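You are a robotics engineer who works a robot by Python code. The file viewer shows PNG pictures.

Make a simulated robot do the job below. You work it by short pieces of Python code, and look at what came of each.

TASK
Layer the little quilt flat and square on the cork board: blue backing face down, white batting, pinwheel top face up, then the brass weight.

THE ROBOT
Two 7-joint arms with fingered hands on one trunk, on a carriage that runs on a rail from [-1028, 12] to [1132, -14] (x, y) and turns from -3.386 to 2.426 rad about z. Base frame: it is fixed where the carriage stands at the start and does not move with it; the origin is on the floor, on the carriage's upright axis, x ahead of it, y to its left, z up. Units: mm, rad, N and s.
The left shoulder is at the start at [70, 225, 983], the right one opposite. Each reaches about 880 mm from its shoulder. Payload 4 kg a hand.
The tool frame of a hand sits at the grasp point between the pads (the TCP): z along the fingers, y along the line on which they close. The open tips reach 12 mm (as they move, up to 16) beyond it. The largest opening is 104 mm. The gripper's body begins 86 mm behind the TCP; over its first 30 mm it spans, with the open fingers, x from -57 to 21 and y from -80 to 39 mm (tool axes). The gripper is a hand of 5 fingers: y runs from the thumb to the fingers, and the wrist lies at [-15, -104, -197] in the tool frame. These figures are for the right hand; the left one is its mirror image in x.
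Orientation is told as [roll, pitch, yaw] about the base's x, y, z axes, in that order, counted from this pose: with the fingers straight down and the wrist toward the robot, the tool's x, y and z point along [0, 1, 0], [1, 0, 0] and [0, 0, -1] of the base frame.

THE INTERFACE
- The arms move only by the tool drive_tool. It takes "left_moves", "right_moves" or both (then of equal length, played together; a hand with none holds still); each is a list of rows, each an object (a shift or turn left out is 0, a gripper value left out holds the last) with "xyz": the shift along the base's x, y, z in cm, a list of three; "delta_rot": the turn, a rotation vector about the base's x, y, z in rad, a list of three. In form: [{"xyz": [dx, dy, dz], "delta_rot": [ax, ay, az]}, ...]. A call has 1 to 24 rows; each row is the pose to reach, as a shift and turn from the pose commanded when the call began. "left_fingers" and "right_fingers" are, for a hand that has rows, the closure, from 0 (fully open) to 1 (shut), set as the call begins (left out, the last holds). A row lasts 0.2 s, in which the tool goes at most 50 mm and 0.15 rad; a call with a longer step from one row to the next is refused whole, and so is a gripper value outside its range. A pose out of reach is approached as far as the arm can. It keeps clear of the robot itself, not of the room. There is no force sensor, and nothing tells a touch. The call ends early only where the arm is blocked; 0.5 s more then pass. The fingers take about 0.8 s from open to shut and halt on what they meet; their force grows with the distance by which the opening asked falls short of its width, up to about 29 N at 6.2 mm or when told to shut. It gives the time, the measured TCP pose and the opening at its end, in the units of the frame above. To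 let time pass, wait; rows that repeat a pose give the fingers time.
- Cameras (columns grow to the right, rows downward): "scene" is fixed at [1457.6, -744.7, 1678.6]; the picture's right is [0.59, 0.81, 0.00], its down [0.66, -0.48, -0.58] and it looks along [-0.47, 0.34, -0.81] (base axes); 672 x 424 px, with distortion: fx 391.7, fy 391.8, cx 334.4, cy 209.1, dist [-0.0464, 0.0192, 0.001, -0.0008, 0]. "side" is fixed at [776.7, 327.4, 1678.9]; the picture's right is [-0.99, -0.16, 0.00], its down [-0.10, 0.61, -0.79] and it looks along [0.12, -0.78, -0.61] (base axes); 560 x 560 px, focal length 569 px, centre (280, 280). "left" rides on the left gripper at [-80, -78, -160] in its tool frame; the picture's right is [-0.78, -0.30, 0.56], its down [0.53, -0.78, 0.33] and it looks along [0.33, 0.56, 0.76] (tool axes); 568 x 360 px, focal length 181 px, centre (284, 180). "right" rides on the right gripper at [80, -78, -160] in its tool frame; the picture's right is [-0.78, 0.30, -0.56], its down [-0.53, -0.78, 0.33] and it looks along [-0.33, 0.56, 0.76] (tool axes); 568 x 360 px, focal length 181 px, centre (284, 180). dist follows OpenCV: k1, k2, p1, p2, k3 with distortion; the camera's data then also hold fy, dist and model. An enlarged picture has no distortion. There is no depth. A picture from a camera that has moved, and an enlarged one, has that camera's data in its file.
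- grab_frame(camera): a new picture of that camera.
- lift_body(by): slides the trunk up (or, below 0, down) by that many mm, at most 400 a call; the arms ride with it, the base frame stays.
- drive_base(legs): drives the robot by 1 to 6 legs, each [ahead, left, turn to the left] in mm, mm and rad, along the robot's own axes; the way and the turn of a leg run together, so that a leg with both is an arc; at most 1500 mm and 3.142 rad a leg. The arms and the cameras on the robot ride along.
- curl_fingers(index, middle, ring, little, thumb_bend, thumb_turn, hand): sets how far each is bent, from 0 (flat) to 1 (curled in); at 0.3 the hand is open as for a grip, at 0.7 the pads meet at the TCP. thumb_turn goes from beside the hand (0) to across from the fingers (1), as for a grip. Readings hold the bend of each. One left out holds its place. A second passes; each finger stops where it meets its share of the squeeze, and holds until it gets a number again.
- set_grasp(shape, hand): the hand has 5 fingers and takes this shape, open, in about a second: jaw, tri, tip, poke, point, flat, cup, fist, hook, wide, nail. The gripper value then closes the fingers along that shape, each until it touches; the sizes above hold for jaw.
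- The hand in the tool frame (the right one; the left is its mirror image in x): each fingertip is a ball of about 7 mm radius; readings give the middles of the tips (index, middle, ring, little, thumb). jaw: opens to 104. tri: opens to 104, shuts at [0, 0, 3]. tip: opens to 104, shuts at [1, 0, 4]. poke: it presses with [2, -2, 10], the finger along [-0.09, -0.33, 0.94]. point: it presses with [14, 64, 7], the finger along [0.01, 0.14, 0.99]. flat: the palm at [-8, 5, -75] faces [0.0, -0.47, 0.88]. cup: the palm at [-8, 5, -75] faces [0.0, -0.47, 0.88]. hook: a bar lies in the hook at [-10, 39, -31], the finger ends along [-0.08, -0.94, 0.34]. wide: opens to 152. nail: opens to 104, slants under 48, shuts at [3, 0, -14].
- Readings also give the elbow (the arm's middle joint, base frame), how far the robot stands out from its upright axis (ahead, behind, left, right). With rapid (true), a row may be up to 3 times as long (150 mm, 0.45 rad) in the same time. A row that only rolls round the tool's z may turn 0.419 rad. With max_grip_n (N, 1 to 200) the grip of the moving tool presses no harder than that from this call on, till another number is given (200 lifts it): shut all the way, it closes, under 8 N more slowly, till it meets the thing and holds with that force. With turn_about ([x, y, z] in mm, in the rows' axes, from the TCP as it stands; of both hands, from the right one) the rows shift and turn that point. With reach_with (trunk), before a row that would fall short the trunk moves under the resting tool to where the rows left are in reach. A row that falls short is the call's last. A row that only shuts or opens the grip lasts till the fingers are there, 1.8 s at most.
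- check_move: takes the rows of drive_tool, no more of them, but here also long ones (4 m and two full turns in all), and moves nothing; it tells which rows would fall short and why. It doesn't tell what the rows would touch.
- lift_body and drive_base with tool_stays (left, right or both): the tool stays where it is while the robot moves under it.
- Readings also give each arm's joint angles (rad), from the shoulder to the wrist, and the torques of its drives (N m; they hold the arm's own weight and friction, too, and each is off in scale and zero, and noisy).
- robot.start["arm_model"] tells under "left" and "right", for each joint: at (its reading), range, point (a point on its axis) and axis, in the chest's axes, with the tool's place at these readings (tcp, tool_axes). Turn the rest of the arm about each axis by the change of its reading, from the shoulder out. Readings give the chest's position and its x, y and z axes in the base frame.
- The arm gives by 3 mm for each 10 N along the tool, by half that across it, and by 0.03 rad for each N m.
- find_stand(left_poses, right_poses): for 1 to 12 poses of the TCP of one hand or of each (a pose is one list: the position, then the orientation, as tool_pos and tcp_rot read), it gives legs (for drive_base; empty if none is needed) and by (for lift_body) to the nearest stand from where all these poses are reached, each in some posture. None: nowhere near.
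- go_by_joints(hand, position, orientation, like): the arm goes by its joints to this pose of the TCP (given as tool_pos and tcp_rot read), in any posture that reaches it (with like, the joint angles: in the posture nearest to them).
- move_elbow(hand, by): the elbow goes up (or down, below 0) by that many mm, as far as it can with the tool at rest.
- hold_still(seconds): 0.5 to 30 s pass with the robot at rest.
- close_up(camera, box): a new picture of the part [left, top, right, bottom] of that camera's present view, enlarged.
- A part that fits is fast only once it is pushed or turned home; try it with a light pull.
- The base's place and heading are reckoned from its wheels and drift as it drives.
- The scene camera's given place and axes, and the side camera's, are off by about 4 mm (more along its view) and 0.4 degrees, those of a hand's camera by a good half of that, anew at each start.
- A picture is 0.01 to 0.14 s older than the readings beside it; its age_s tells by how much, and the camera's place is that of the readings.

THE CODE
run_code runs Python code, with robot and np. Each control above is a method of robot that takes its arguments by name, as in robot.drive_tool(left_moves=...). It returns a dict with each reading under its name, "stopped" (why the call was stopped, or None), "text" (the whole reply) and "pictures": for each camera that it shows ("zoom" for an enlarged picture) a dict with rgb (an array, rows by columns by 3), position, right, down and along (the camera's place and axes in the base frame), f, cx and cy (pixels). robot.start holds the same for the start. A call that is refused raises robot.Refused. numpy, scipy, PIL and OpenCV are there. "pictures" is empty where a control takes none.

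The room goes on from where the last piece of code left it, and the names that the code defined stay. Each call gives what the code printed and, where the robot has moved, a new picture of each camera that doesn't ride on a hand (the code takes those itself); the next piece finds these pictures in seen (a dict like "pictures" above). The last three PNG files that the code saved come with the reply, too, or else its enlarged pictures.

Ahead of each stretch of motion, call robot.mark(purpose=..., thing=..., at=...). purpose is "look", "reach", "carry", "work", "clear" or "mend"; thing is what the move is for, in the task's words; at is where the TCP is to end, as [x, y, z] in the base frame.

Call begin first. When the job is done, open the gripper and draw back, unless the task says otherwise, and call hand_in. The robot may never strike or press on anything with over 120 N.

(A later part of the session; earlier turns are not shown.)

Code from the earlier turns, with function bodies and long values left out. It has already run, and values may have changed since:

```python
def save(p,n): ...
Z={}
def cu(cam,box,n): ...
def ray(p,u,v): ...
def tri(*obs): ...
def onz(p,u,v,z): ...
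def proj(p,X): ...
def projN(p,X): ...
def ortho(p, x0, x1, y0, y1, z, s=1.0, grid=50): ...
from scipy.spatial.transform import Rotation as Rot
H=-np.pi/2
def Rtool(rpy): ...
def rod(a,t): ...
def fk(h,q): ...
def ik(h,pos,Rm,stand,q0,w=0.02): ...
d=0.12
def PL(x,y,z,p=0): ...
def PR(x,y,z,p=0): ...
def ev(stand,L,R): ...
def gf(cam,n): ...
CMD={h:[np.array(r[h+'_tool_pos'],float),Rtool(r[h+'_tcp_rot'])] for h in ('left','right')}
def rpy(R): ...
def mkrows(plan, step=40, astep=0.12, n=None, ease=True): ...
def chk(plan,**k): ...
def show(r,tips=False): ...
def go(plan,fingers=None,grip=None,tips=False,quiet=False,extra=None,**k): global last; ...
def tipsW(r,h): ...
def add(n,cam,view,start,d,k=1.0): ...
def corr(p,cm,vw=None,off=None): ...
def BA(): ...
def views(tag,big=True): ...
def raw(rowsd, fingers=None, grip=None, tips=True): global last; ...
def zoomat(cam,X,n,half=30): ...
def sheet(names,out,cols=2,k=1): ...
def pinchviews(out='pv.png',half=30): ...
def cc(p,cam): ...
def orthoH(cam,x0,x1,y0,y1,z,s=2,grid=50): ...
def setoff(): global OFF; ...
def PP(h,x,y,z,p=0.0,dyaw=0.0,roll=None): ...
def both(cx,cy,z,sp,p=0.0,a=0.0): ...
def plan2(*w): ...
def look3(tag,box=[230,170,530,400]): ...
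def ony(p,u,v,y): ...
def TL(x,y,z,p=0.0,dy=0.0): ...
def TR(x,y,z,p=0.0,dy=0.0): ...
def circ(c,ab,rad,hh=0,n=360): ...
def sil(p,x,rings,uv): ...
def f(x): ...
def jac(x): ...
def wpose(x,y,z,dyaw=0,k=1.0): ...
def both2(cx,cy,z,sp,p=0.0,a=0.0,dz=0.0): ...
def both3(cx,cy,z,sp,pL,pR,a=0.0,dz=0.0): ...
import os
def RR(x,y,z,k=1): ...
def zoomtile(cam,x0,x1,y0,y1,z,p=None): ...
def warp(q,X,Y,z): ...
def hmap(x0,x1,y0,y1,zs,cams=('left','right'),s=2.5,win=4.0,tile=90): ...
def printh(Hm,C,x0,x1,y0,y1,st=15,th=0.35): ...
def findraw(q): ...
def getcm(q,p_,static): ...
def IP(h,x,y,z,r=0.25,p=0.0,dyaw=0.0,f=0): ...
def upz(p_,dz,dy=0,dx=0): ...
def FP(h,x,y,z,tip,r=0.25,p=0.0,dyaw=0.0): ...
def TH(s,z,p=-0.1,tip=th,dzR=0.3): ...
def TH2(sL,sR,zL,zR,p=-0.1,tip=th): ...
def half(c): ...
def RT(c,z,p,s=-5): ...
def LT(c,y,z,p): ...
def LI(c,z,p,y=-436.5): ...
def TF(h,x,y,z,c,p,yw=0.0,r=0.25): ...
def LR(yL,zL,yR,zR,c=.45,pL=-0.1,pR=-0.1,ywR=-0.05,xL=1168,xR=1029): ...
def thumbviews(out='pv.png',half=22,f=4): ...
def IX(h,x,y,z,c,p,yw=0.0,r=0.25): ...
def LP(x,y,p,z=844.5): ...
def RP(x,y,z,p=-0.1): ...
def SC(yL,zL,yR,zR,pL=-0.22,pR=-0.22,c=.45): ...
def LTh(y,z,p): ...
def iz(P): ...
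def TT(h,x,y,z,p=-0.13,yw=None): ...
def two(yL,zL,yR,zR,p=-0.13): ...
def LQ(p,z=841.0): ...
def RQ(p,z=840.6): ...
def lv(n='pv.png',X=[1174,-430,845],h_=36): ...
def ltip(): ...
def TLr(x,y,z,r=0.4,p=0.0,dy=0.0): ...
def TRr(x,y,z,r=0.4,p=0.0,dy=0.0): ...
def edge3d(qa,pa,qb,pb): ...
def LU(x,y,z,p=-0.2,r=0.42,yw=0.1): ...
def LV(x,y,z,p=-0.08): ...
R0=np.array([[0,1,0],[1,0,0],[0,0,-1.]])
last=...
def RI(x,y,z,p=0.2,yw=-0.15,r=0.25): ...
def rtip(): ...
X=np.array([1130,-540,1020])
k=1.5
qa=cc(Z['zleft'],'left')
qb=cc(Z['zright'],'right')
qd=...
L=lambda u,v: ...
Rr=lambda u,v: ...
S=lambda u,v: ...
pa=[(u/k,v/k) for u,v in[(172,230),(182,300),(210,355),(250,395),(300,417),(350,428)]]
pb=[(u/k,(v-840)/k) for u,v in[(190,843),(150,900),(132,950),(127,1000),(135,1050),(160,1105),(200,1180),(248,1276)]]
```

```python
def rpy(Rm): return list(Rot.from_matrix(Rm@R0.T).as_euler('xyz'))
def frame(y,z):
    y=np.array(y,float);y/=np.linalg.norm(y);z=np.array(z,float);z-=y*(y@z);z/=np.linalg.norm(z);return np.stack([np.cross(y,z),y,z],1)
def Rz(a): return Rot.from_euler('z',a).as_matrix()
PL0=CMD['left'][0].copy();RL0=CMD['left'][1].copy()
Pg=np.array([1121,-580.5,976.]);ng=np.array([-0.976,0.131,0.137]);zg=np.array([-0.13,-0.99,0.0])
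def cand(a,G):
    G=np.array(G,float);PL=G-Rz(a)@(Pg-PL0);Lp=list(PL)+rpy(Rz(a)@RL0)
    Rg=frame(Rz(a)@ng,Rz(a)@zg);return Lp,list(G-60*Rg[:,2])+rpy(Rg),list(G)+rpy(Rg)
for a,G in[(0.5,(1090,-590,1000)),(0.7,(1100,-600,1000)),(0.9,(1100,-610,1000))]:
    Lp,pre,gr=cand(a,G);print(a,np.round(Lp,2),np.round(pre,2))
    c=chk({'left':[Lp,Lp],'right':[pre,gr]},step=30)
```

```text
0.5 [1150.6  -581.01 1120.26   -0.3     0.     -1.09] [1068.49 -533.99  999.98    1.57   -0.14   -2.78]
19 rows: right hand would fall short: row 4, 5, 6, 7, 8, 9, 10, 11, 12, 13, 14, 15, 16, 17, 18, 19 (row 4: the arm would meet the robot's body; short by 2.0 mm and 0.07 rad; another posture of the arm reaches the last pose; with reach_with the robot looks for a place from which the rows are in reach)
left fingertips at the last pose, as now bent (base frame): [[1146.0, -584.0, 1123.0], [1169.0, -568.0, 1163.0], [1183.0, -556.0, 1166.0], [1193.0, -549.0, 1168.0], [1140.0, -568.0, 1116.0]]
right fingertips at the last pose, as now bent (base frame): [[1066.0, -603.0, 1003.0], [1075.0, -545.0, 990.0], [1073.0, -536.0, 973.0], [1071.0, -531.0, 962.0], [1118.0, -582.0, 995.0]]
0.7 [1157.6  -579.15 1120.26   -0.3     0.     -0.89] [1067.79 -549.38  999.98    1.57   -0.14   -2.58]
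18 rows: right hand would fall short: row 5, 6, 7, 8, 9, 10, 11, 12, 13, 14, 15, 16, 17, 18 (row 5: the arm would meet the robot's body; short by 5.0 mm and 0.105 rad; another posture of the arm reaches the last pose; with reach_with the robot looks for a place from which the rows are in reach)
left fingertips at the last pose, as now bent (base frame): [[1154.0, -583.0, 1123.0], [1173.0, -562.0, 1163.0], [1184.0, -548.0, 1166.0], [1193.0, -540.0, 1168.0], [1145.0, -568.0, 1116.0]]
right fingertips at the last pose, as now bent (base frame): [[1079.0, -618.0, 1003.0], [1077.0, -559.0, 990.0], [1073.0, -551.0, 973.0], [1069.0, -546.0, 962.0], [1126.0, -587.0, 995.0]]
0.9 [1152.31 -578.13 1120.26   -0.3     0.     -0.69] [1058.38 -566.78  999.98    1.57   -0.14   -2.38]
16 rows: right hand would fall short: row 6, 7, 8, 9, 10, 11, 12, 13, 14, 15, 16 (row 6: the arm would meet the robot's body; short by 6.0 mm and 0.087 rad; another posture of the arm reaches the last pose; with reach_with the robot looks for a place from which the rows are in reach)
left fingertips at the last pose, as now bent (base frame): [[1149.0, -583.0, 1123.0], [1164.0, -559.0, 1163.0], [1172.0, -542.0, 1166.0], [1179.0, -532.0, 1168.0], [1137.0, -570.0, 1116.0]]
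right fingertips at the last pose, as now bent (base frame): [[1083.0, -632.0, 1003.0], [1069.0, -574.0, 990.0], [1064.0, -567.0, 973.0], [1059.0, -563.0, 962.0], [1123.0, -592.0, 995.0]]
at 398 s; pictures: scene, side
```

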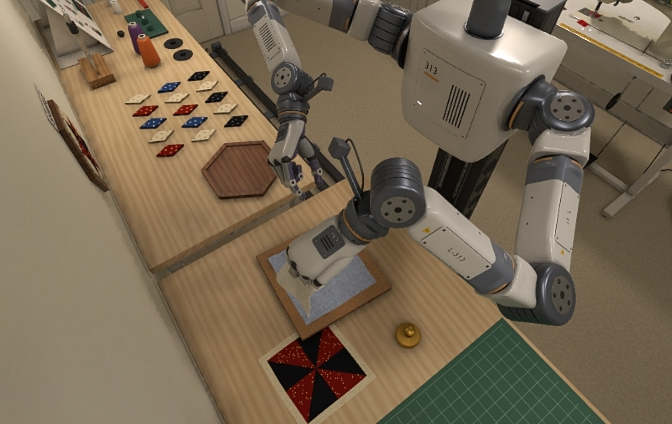

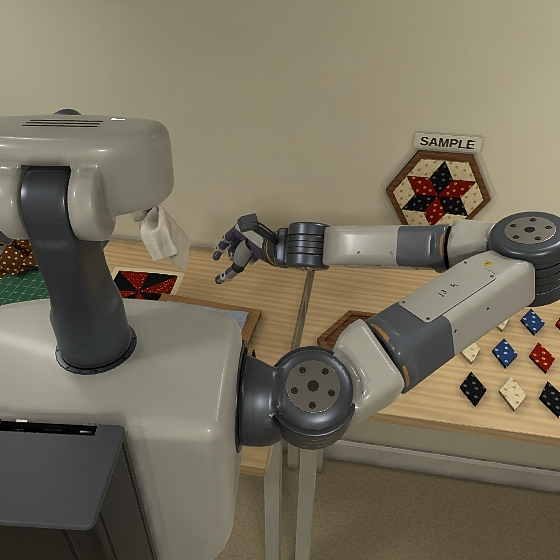

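```python
AM=robot.start['arm_model']
def fk(h,q):
    m=AM[h];T=np.eye(4);pts=[]
    for a,p,ax,qq in zip(m['at'],m['point'],m['axis'],q):
        pts.append((T@np.r_[p,1])[:3])
        Rm=Rot.from_rotvec(np.array(ax)/np.linalg.norm(ax)*(qq-a)).as_matrix();A=np.eye(4);A[:3,:3]=Rm;A[:3,3]=np.array(p)-Rm@np.array(p);T=T@A
    Rc=np.array(last['chest axes']).T;Pc=np.array(last['chest position'])
    P=(T@np.r_[m['tcp'],1])[:3];Rt=T[:3,:3]@np.array(m['tool_axes']).T
    return Pc+Rc@P,Rc@Rt,np.array([Pc+Rc@p for p in pts])
P,Rt,pts=fk('right',last['right_joint angles']);print(P,last['right_tool_pos'],np.round(rpy(Rt),3),pts.round())
P,Rt,pts=fk('left',last['left_joint angles']);print(P,last['left_tool_pos'],np.round(rpy(Rt),3),pts.round())
def short(c): 
    t=c['text'];return t.split('\n')[0][:260]
def chq(plan,**k):
    rows=mkrows(plan,**k);c=robot.check_move(**{h+'_moves':v for h,v in rows.items()});return short(c)
for a,G in[(0.7,(1130,-660,1000)),(0.9,(1130,-660,1000)),(0.9,(1170,-660,1000)),(1.1,(1150,-660,1000))]:
    Lp,pre,gr=cand(a,G);print(a,np.round(Lp,2),np.round(pre,2))
    Lm=list((PL0+Lp[:3])/2+[15,-15,0])+rpy(Rz(a/2)@RL0)
    mid=[1040,-570,1025]+rpy(Rot.from_rotvec(0.4*Rot.from_matrix(Rtool(pre[3:])@CMD['right'][1].T).as_rotvec()).as_matrix()@CMD['right'][1])
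    print(chq({'left':[Lm,Lp,Lp],'right':[mid,pre,gr]},step=30))
```

```text
[1019.97 -489.98 1049.97] [1020.4, -489.9, 1048.0] [ 0.7  -0.2  -1.25] [[ 878.  -97. 1171.]
 [ 808. -104. 1171.]
 [ 728. -163. 1195.]
 [ 552. -315. 1248.]
 [ 644. -359. 1224.]
 [ 848. -411. 1168.]
 [ 887. -439. 1142.]]
[1177.69 -601.15 1097.07] [1178.6, -600.7, 1096.8] [-0.3 -0.  -1.6] [[1186.  -67. 1171.]
 [1256.  -60. 1171.]
 [1316. -137. 1142.]
 [1444. -331. 1085.]
 [1389. -396. 1145.]
 [1253. -498. 1281.]
 [1239. -531. 1239.]]
0.7 [1187.6  -639.15 1120.26   -0.3     0.     -0.89] [1097.79 -609.38  999.98    1.57   -0.14   -2.58]
right hand would fall short: row 8, 9, 10, 11, 12, 13, 14, 15, 16, 17, 18 (row 8: the arm would meet the robot's body; short by 10.0 mm and 0.14 rad; another posture of the arm reaches the last pose; with reach_with the robot looks for a place from which the r
0.9 [1182.31 -628.13 1120.26   -0.3     0.     -0.69] [1088.38 -616.78  999.98    1.57   -0.14   -2.38]
right hand would fall short: row 8, 9, 10, 11, 12, 13, 14, 15, 16 (row 8: the arm would meet the robot's body; short by 6.0 mm and 0.087 rad; another posture of the arm reaches the last pose; with reach_with the robot looks for a place from which the rows are 
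0.9 [1222.31 -628.13 1120.26   -0.3     0.     -0.69] [1128.38 -616.78  999.98    1.57   -0.14   -2.38]
right hand would fall short: row 8, 9, 10, 11, 12, 13, 14, 15, 16 (row 8: the arm would meet the robot's body; short by 11.0 mm and 0.105 rad; another posture of the arm reaches the last pose; with reach_with the robot looks for a place from which the rows are
1.1 [1194.94 -618.37 1120.26   -0.3    -0.     -0.49] [1100.62 -625.92  999.98    1.57   -0.14   -2.18]
right hand would fall short: row 10, 11, 12, 13, 14, 15, 16 (row 10: the arm would meet the robot's body; short by 4.0 mm and 0.052 rad; another posture of the arm reaches the last pose; with reach_with the robot looks for a place from which the rows are in re
at 398 s; pictures: scene, side
```

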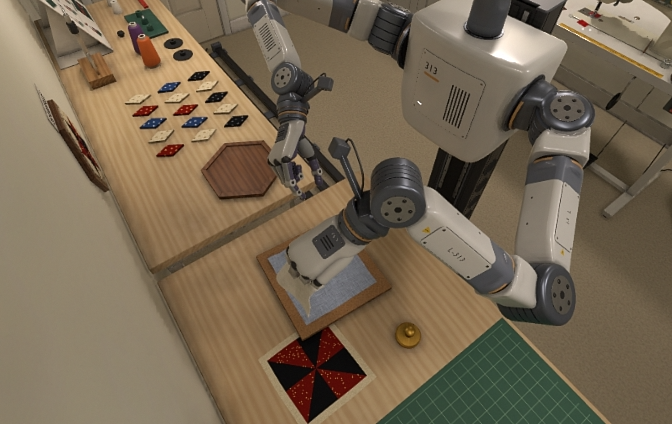

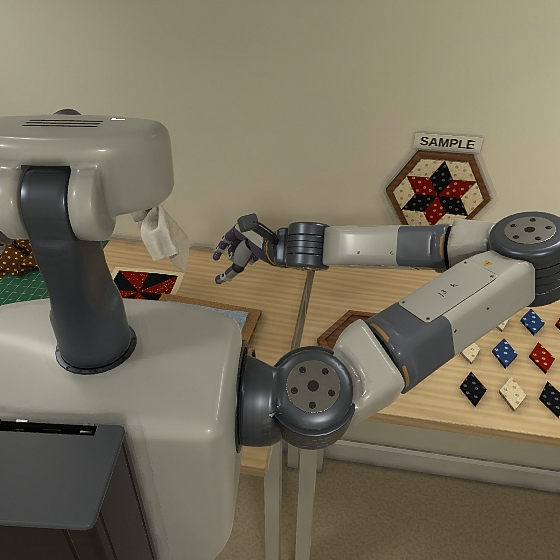

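```python
from scipy.optimize import least_squares
def ik(h,pose,q0,w=0.02):
    Pt=np.array(pose[:3]);Rt_=Rtool(pose[3:]);rg=np.array(AM[h]['range'])
    def res(q):
        P,Rm,_=fk(h,q);return np.r_[(P-Pt)/100,Rot.from_matrix(Rm@Rt_.T).as_rotvec()*2,w*(q-q0)]
    s=least_squares(res,np.clip(q0,rg[:,0]+0.02,rg[:,1]-0.02),bounds=(rg[:,0]+0.01,rg[:,1]-0.01));return s.x,np.linalg.norm(s.fun[:6])
P,Rt,pts=fk('right',last['left_joint angles']);print('mirror',P.round(),np.round(rpy(Rt),2),pts[3].round())
qR=np.array(last['right_joint angles'])
Lp,pre,gr=cand(0.7,(1110,-620,1000))
for q0 in(qR,np.array([1.2,0.6,-1.0,2.0,0.5,-0.8,1.0]),np.array([1.6,0.7,-1.5,2.1,0.,-0.8,2.0]),np.array([0.6,0.5,-0.6,2.0,0.,-0.3,0.0])):
    q,e=ik('right',pre,q0);print(q.round(2),round(e,3),fk('right',q)[2][3].round())
```

```text
mirror [ 992. -620. 1097.] [ 0.3  -0.   -1.35] [ 678. -407. 1085.]
[ 1.79 -0.1  -2.47  1.96 -2.81  2.    0.9 ] 0.002 [ 887. -430. 1230.]
[ 0.51  0.26 -1.13  1.96 -1.01 -1.44  2.71] 0.001 [ 757. -280.  884.]
[ 0.86  0.34 -1.5   1.96 -0.78 -1.73  2.94] 0.0 [ 737. -362.  959.]
[ 0.02 -0.17 -0.61  1.96 -1.32 -0.8   2.42] 0.002 [ 878. -119.  838.]
at 398 s; pictures: none, as the robot has not moved
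```

```python
def cand2(a,G,roll,dy,p=-0.1,back=55):
    G=np.array(G,float);PL=G-Rz(a)@(Pg-PL0);Lp=list(PL)+rpy(Rz(a)@RL0)
    g=TRr(*G,roll,p,dy);Rg=Rtool(g[3:]);return Lp,list(G-back*Rg[:,2])+g[3:],g,np.degrees(np.arccos((Rz(a)@ng)@Rg[:,1]))
res=[]
for a in(0.7,0.95):
  for G in[(1080,-620,1000),(1040,-660,1000),(1120,-660,1000)]:
    for roll,dy in[(1.35,-0.2),(1.35,-0.45)]:
        Lp,pre,gr,mis=cand2(a,G,roll,dy)
        Lm=list((PL0+Lp[:3])/2+[15,-10,0])+rpy(Rz(a/2)@RL0)
        mid=TRr((1020+pre[0])/2-10,(-490+pre[1])/2-15,1028,(0.7+roll)/2,-0.1,(0.2+dy)/2+0.05)
        t=chq({'left':[Lm,Lp,Lp],'right':[mid,pre,gr]},step=30)
        print(a,G,roll,dy,round(mis),t[:130])
```

```text
0.7 (1080, -620, 1000) 1.35 -0.2 53 every row is in reach
0.7 (1080, -620, 1000) 1.35 -0.45 39 every row is in reach
0.7 (1040, -660, 1000) 1.35 -0.2 53 every row is in reach
0.7 (1040, -660, 1000) 1.35 -0.45 39 every row is in reach
0.7 (1120, -660, 1000) 1.35 -0.2 53 every row is in reach
0.7 (1120, -660, 1000) 1.35 -0.45 39 every row is in reach
0.95 (1080, -620, 1000) 1.35 -0.2 39 every row is in reach
0.95 (1080, -620, 1000) 1.35 -0.45 25 every row is in reach
0.95 (1040, -660, 1000) 1.35 -0.2 39 every row is in reach
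0.95 (1040, -660, 1000) 1.35 -0.45 25 every row is in reach
0.95 (1120, -660, 1000) 1.35 -0.2 39 every row is in reach
0.95 (1120, -660, 1000) 1.35 -0.45 25 every row is in reach
at 398 s; pictures: scene, side
```

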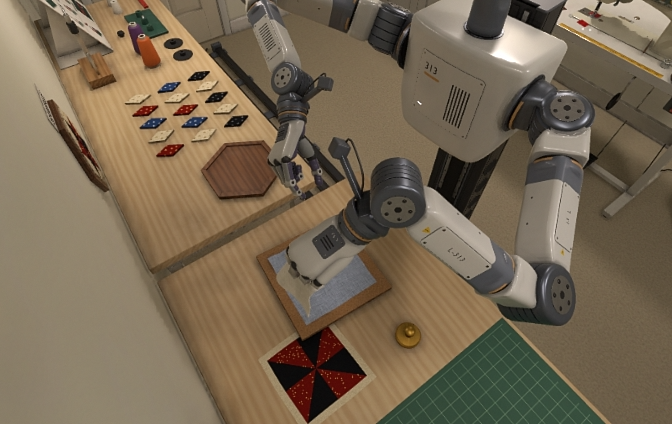

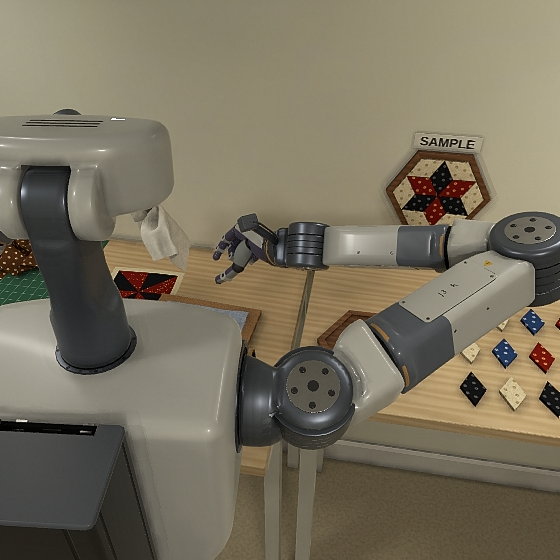

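```python
a=0.95;G=(1100,-640,1000);roll,dy=1.35,-0.45
Lp,pre,gr,mis=cand2(a,G,roll,dy)
Lm=list((PL0+Lp[:3])/2+[15,-10,3])+rpy(Rz(a/2)@RL0)
mid=TRr(1012,-570,1018,(0.7+roll)/2,-0.1,(0.2+dy)/2+0.05)
pl={'left':[Lm,Lp],'right':[mid,pre]}
t=chq(pl,step=25,astep=0.09);print(t,np.round(Lp,2),np.round(pre,2))
robot.mark(purpose='reach',thing='white batting',at=list(map(float,G)))
if t.startswith('every'):
    go(pl,step=25,astep=0.09,tips=True)
    X=np.array(G)+[0,0,10]
    for cam,hf in(('left',75),('right',60),('scene',50),('side',45)): 
        z=zoomat(cam,X,'z'+cam,hf); os.remove('z'+cam+'.png')
    sheet(['zleft','zright','zscene','zside'],'zz.png',k=1.4)
```

```text
every row is in reach [1150.66 -605.55 1120.26   -0.3     0.     -0.64] [1049.62 -621.47 1011.99    1.35   -0.1    -1.9 ]
left [1149.3 -605.1 1122. ] [-0.293, -0.002, -0.642] dev [-1.4  0.5  1.7] w 4.0 q [ 1.64  0.36 -1.24  1.68  0.92 -1.98  1.99]
   tool [[-6.6, 1.0, -1.7], [8.7, -3.6, -46.0], [24.5, -7.3, -54.8], [36.3, -8.9, -61.6], [0.5, -15.9, 4.9]] bend [0.73, 0.93, 0.95, 0.96, 0.7, 1.0]
   index [1146.6 -610.4 1125.5] thumb [1136.  -596.3 1117.1] others z [1163.5 1167.4 1170.5] tau [14.6  -2.6   8.72 -0.59 -0.8   0.52 -0.25]
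right [1051.  -622.3 1011.4] [1.347, -0.103, -1.902] dev [ 1.4 -0.8 -0.6] w 42.5 q [ 0.36  0.32 -0.43  2.   -2.87  0.7  -1.58]
   tool [[0.1, 28.4, 4.2], [-8.9, -3.7, -47.1], [-25.3, -6.1, -56.2], [-37.1, -8.0, -61.8], [-0.3, -29.6, 2.7]] bend [0.54, 0.93, 0.95, 0.96, 0.54, 1.0]
   index [1045.7 -650.4 1013.5] thumb [1063.  -595.4 1007.5] others z [1012.8  998.6  988.2] tau [ 9.8   0.45  2.4   6.43 -0.36 -1.11  0.01]
chest [1025.0, -12.8, 1168.2] t 401.2
at 401 s; pictures: scene, side, zz.png
```

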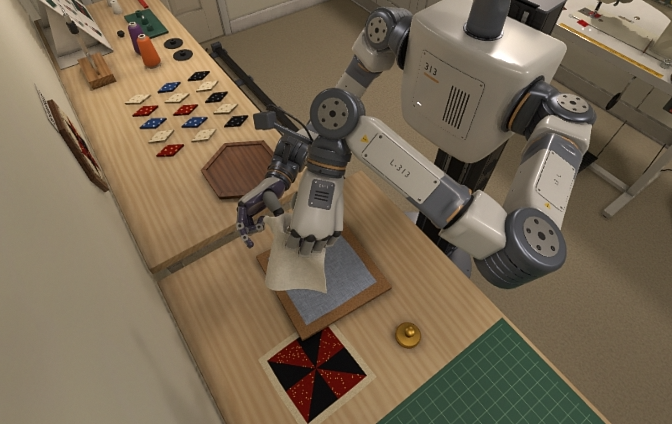

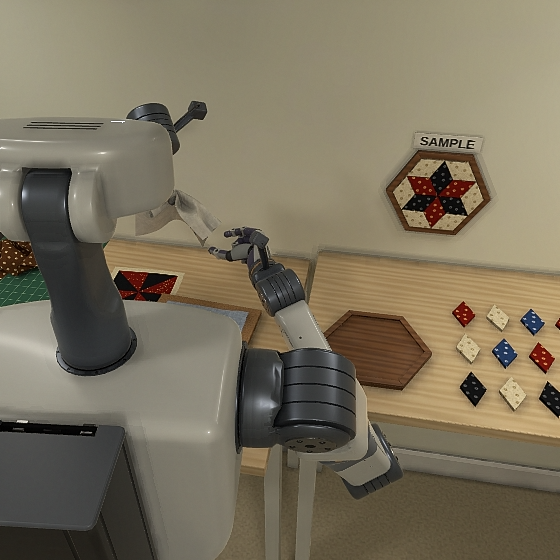

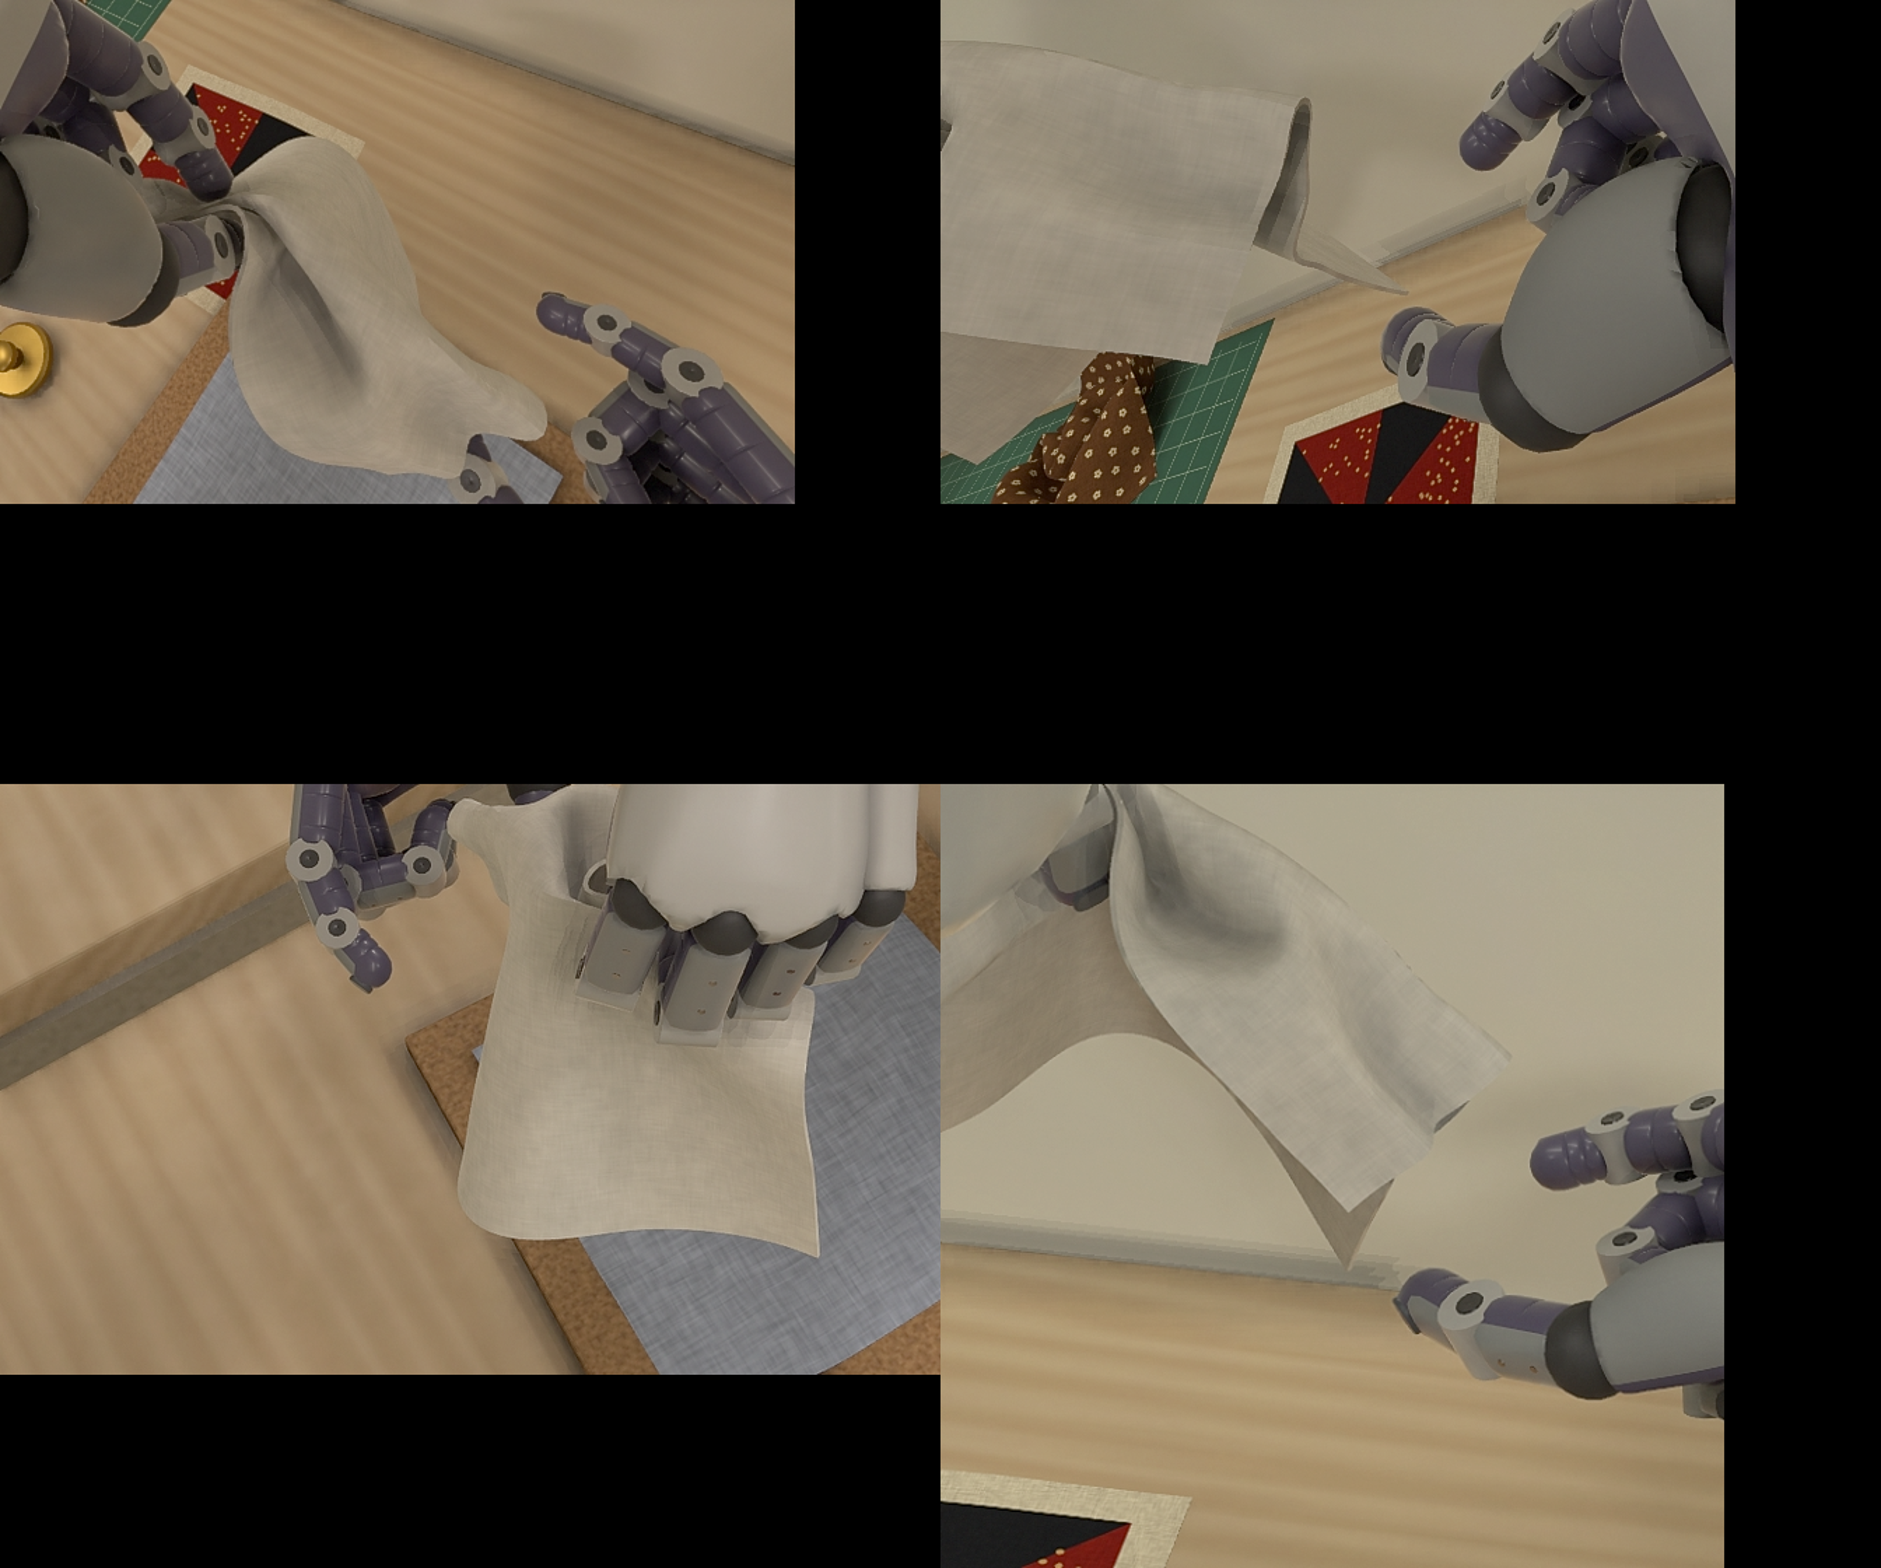

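```python
print(last['right_elbow'],fk('right',last['right_joint angles'])[2].round())
k=1.4
qa=cc(Z['zleft'],'left');qb=cc(Z['zright'],'right');qd=cc(Z['zside'],'side')
Rr=lambda u,v:(qb,(u-941)/k,v/k);S=lambda u,v:(qd,(u-941)/k,(v-784)/k)
Cc=tri(Rr(1408,293),S(1349,1270));print('C',Cc)
print('D',tri(Rr(1207,363),S(1348,1212)))
print('crest',tri(Rr(1302,98),S(1510,1056)))
print(edge3d(qd,[((1393-941)/k,(1180-784)/k),((1375-941)/k,(1215-784)/k)],qb,[((u-941)/k,v/k) for u,v in[(1408,294),(1350,281),(1300,263)]]))
print(edge3d(qd,[((1300-941)/k,(1185-784)/k),((1255-941)/k,(1118-784)/k)],qb,[((u-941)/k,v/k) for u,v in[(1408,292),(1350,250),(1303,222)]]))
print('tips',tri(Rr(1484,142),S(1558,1162)),tri(Rr(1412,335),S(1432,1298)));rtip()
```

```text
[719.4, -241.4, 871.5] [[ 878.  -98. 1168.]
 [ 808. -105. 1168.]
 [ 779. -142. 1078.]
 [ 721. -244.  870.]
 [ 778. -322.  911.]
 [ 899. -458. 1029.]
 [ 929. -504. 1023.]]
C (array([1096.7, -639.8,  981.9]), [0.4, 0.4])
D (array([1071.4, -566.5, 1050.4]), [0.4, 0.4])
crest (array([1042. , -604.9, 1070.6]), [0.3, 0.3])
[(array([1070.6, -599.4, 1037.1]), [0.0, 0.0]), (array([1080.1, -613. , 1017.3]), [0.0, 0.0])]
[(array([1110.9, -651.8,  997.1]), [0.0, 0.0]), (array([1123.3, -659.7, 1010.3]), [0.0, 0.0])]
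tips (array([1044.3, -648.9, 1013.6]), [0.8, 0.8]) (array([1062.8, -596.1, 1008. ]), [0.8, 0.8])
R index [1045.7 -650.4 1013.5] thumb [1063.  -595.4 1007.5] [0.1, 28.4, 4.2] [-0.3, -29.6, 2.7] [0.54, 0.93, 0.95, 0.96, 0.54, 1.0]
at 401 s; pictures: none, as the robot has not moved
```

```python
robot.mark(purpose='reach',thing='white batting',at=[1100,-639,1070])
last=robot.lift_body(by=70)
for h in CMD: CMD[h][0]=CMD[h][0]+[0,0,70]
show(last);print(last['right_elbow'])
dzL=np.array(last['left_tool_pos'])-np.array([1149.3,-605.1,1122.0]);print('left shift',dzL)
G=np.array([1100,-638.6,1000.2])+dzL
g=TRr(*G,roll,-0.1,dy);Rg=Rtool(g[3:]);g[:3]=list(G-Rg@[0,0,3.5])
t=chq({'right':[g]},step=18);print(t)
if t.startswith('every'):
    go({'right':[g]},step=18);rtip();print(last['right_elbow'])
    for cam,hf in(('right',45),('side',35)): 
        z=zoomat(cam,G,'z'+cam,hf); os.remove('z'+cam+'.png')
    sheet(['zright','zside'],'zz.png',k=1.4)
```

```text
left [1150.4 -607.6 1189.6] [-0.303, 0.001, -0.643] dev [-0.3 -2.  -0.7] w 4.0 q [ 1.65  0.36 -1.25  1.68  0.93 -1.97  2.  ]
right [1048.6 -622.6 1080.8] [1.347, -0.103, -1.902] dev [-1.  -1.1 -1.2] w 42.5 q [ 0.36  0.32 -0.43  2.   -2.86  0.71 -1.59]
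chest [1026.3, -12.8, 1235.2] t 402.6
[722.5, -245.1, 935.7]
left shift [ 1.1 -2.5 67.6]
every row is in reach
left [1150.2 -605.5 1189.7] [-0.303, -0.001, -0.643] dev [-0.5  0.1 -0.6] w 4.0 q [ 1.64  0.36 -1.25  1.69  0.93 -1.97  2.  ]
right [1098.7 -639.7 1067.8] [1.347, -0.103, -1.902] dev [ 0.8  0.2 -0.8] w 42.5 q [ 0.32 -0.   -0.31  1.87 -2.86  0.72 -1.92]
chest [1024.5, -12.5, 1237.7] t 404.5
R index [1093.4 -667.8 1069.9] thumb [1110.7 -612.8 1063.9] [0.1, 28.4, 4.2] [-0.3, -29.6, 2.7] [0.54, 0.93, 0.95, 0.96, 0.54, 1.0]
[825.1, -228.0, 919.7]
at 405 s; pictures: scene, side, zz.png
```

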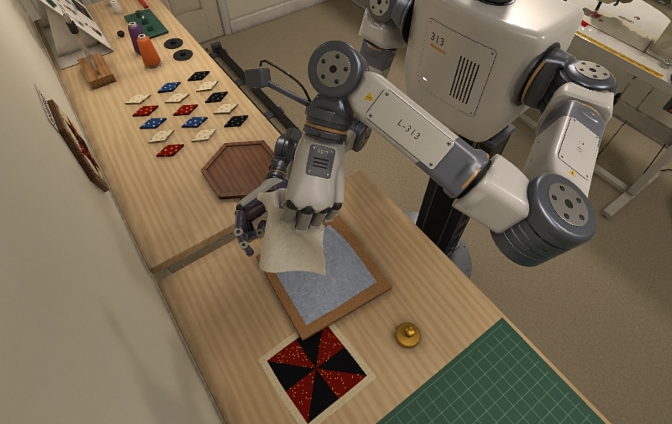

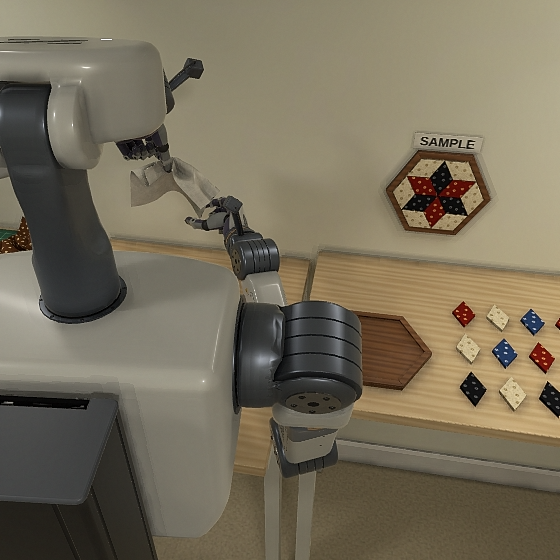

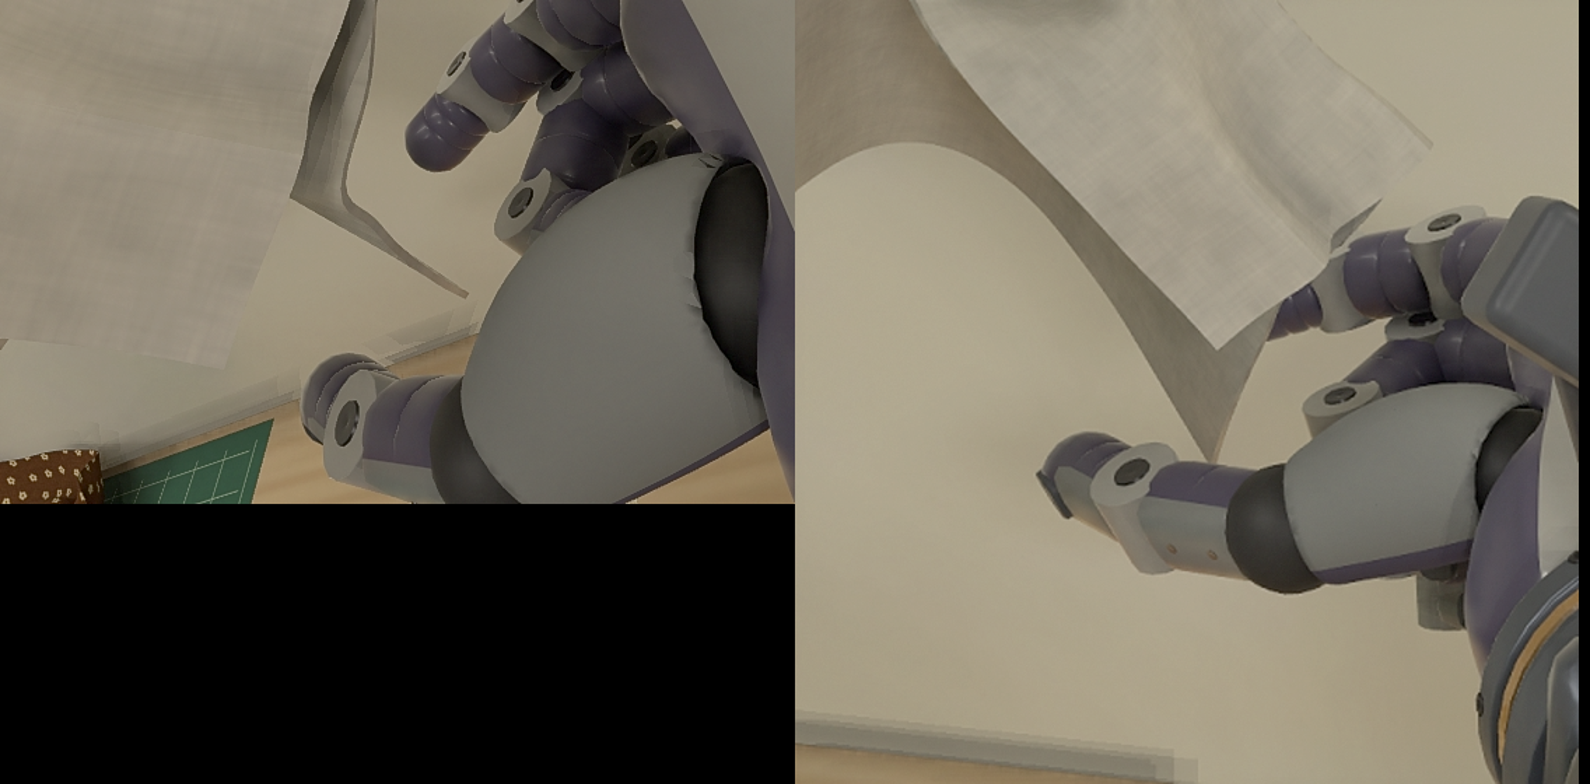

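```python
k=1.4
qb=cc(Z['zright'],'right');qd=cc(Z['zside'],'side')
Cc=tri((qb,468/k,296/k),(qd,(1214-795)/k,464/k));print('C',Cc)
e1=np.array([-0.36,0.55,0.755]);e2=np.array([0.61,-0.456,0.65]);n_=np.cross(e1,e2)
Pm=np.array(last['right_tool_pos'])+Rtool(last['right_tcp_rot'])@[0,-1,3.5]
co=np.linalg.solve(np.stack([e1,e2,Rtool(last['right_tcp_rot'])[:,1]],1),Pm-Cc[0]);print('pinch along edges, off-plane',co)
if 8<co[0]<19 and 8<co[1]<19 and abs(co[2])<8:
    raw({'right':[g]*6},fingers={'right':1.0},grip=10);rtip()
    for cam,hf in(('right',45),('side',35)): 
        z=zoomat(cam,G,'z'+cam,hf); os.remove('z'+cam+'.png')
    sheet(['zright','zside'],'zz.png',k=1.4)
```

```text
C (array([1095.5, -637.9, 1051.5]), [0.3, 0.3])
pinch along edges, off-plane [ 7.54 15.09 -0.73]
at 405 s; pictures: none, as the robot has not moved
```

```python
g=list(np.array(g[:3])+4.5*e1-2*e2)+g[3:]
raw({'right':[g]*6},fingers={'right':1.0},grip=10);rtip()
for cam,hf in(('right',45),('side',35)): 
    z=zoomat(cam,G,'z'+cam,hf); os.remove('z'+cam+'.png')
sheet(['zright','zside'],'zz.png',k=1.4)
```

```text
left [1150.4 -605.4 1190. ] [-0.303, -0.001, -0.643] dev [-0.3  0.2 -0.3] w 4.0 q [ 1.64  0.36 -1.25  1.68  0.93 -1.97  2.  ]
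   tool [[-6.6, 1.0, -1.7], [8.7, -3.6, -46.0], [24.5, -7.3, -54.8], [36.3, -8.9, -61.6], [0.5, -15.9, 4.9]] bend [0.73, 0.93, 0.95, 0.96, 0.7, 1.0]
   index [1147.7 -610.6 1193.6] thumb [1137.1 -596.7 1185.2] others z [1231.3 1235.  1238. ] tau [15.04 -3.22  8.66 -0.71 -0.82  0.46 -0.2 ]
right [1095.6 -637.1 1070.9] [1.347, -0.103, -1.902] dev [ 0.5 -0.6  0.2] w 8.5 q [ 0.31  0.01 -0.31  1.89 -2.86  0.73 -1.92]
   tool [[1.3, 9.7, 3.8], [-7.9, -3.4, -46.5], [-25.3, -6.1, -56.2], [-37.1, -8.0, -61.8], [-0.7, -10.5, 3.1]] bend [0.67, 0.93, 0.95, 0.96, 0.67, 1.0]
   index [1096.3 -647.5 1072.3] thumb [1101.7 -628.3 1068.5] others z [1073.2 1058.1 1047.7] tau [10.14 -2.56 -0.08  6.8   0.04 -1.01 -0.05]
chest [1024.8, -12.4, 1237.8] t 406.2
R index [1096.3 -647.5 1072.3] thumb [1101.7 -628.3 1068.5] [1.3, 9.7, 3.8] [-0.7, -10.5, 3.1] [0.67, 0.93, 0.95, 0.96, 0.67, 1.0]
at 408 s; pictures: scene, side, zz.png
```

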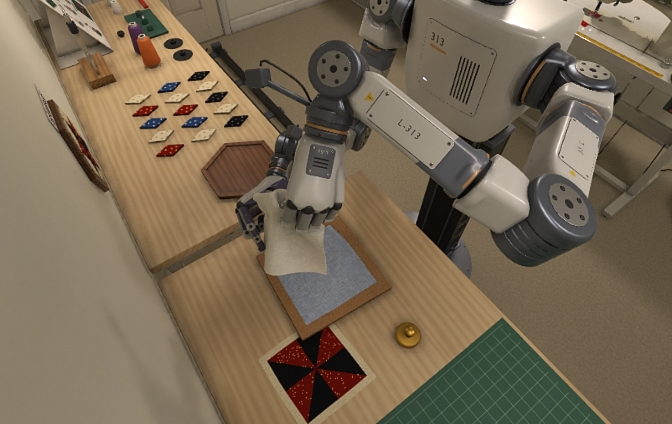

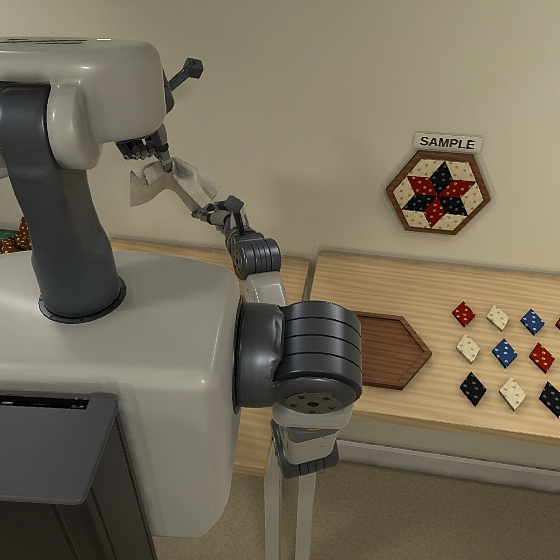

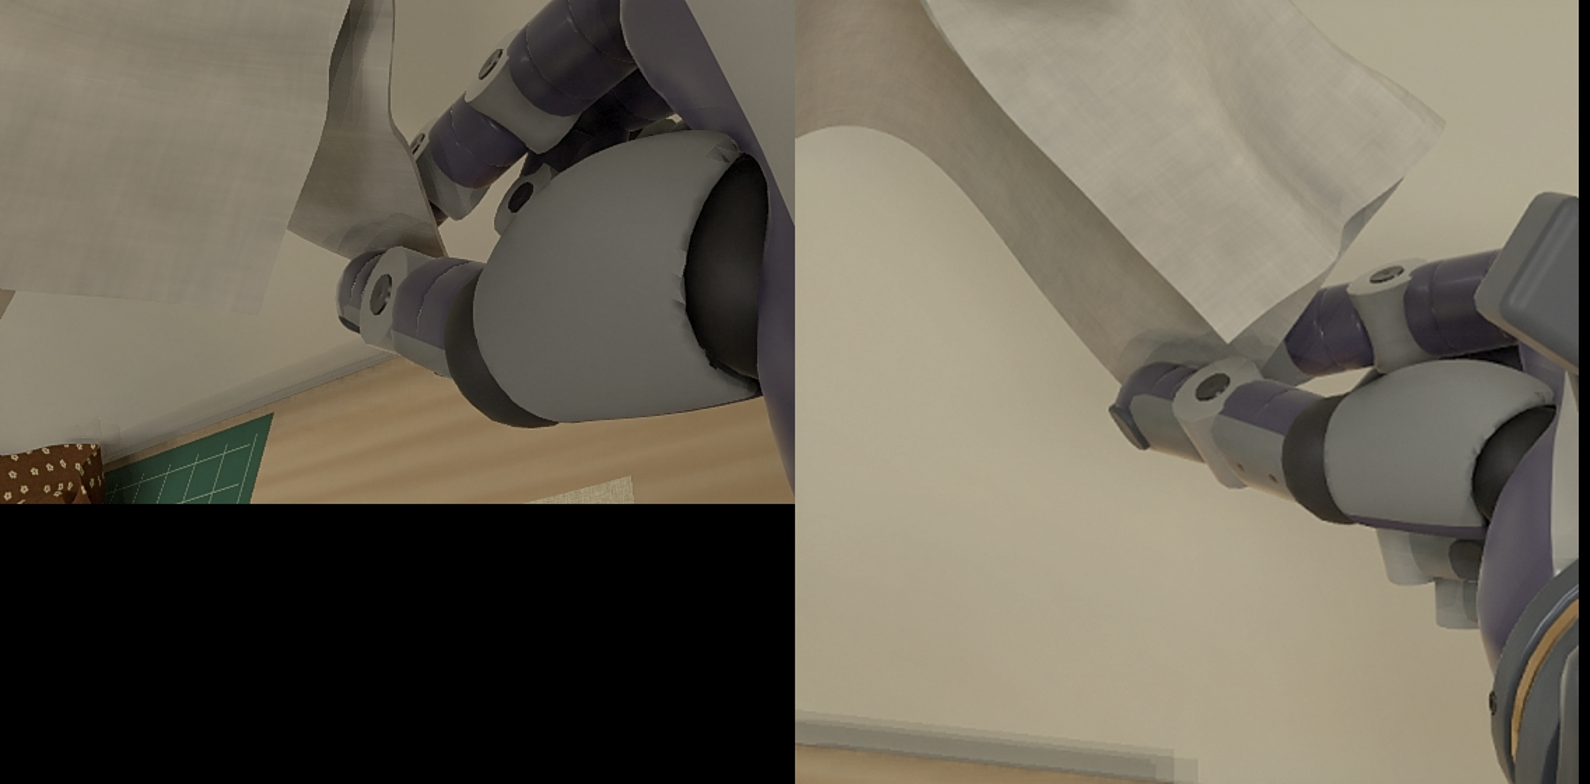

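```python
Lc=np.array(CMD['left'][0])
def Lrel(P,a,r=0.3,p=0.0): return list(P)+[-r,p,H-d+0.1+a]
pl={'left':[Lrel([1170,-600,1175],0.62,0.33),Lrel([1188,-592,1150],0.3,0.42),Lrel([1195,-585,1120],0.0,0.5)],
    'right':[TRr(1075,-625,1095,1.05,-0.07,-0.28),TRr(1063,-605,1130,0.75,-0.03,-0.12),TRr(1070,-588,1165,0.45,0.0,0.0)]}
for l_,r_ in zip(pl['left'],pl['right']): print(np.linalg.norm(np.array(l_[:3])+Rtool(l_[3:])@[-3,-7.5,1.6]-np.array(r_[:3])-Rtool(r_[3:])@[0,0,3.5]))
t=chq(pl,step=18,astep=0.08);print(t)
robot.mark(purpose='carry',thing='white batting',at=[1070,-588,1165])
if t.startswith('every'):
    go(pl,step=18,astep=0.08,tips=True);print(last['right_elbow'],last['left_elbow'])
    X=np.array([1130,-590,1110])
    for cam,hf in(('left',100),('right',100),('scene',70),('side',70)): 
        z=zoomat(cam,X,'z'+cam,hf); os.remove('z'+cam+'.png')
    sheet(['zleft','zright','zscene','zside'],'zz.png',k=1.3)
```

```text
121.30364065730927
120.94489037844889
127.7254209547692
every row is in reach
left [1194.1 -585.9 1120. ] [-0.503, -0.003, -1.59] dev [-0.9 -0.9  0. ] w 3.4 q [ 1.34  0.86 -1.13  1.85  1.28 -1.1   1.03]
   tool [[-6.6, 1.0, -1.7], [8.7, -3.6, -46.0], [24.5, -7.3, -54.8], [36.3, -8.9, -61.6], [-2.2, -16.1, 4.8]] bend [0.73, 0.93, 0.95, 0.96, 0.7, 1.0]
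   index [1189.1 -586.8 1124.7] thumb [1190.2 -569.7 1116.8] others z [1156.1 1156.2 1156.4] tau [13.31 -1.96  9.18  0.13 -0.27  1.2  -0.26]
right [1070.6 -588.5 1163.9] [0.45, -0.001, -1.45] dev [ 0.6 -0.5 -1.1] w 0.2 q [ 1.11  0.3  -0.64  1.84 -2.35  1.71 -2.05]
   tool [[1.3, 6.5, 5.0], [-8.7, -1.4, -58.4], [-25.9, -4.4, -65.8], [-37.7, -5.3, -72.4], [0.1, -6.7, 4.0]] bend [0.66, 1.0, 1.0, 1.0, 0.7, 1.0]
   index [1074.7 -594.6 1160. ] thumb [1071.6 -581.6 1160.3] others z [1212.7 1211.9 1212.7] tau [14.71 -0.65  4.45  2.11 -0.35 -0.67  0.01]
chest [1025.1, -12.7, 1239.3] t 414.6
[750.3, -413.1, 1105.9] [1522.6, -268.9, 1193.1]
at 415 s; pictures: scene, side, zz.png
```

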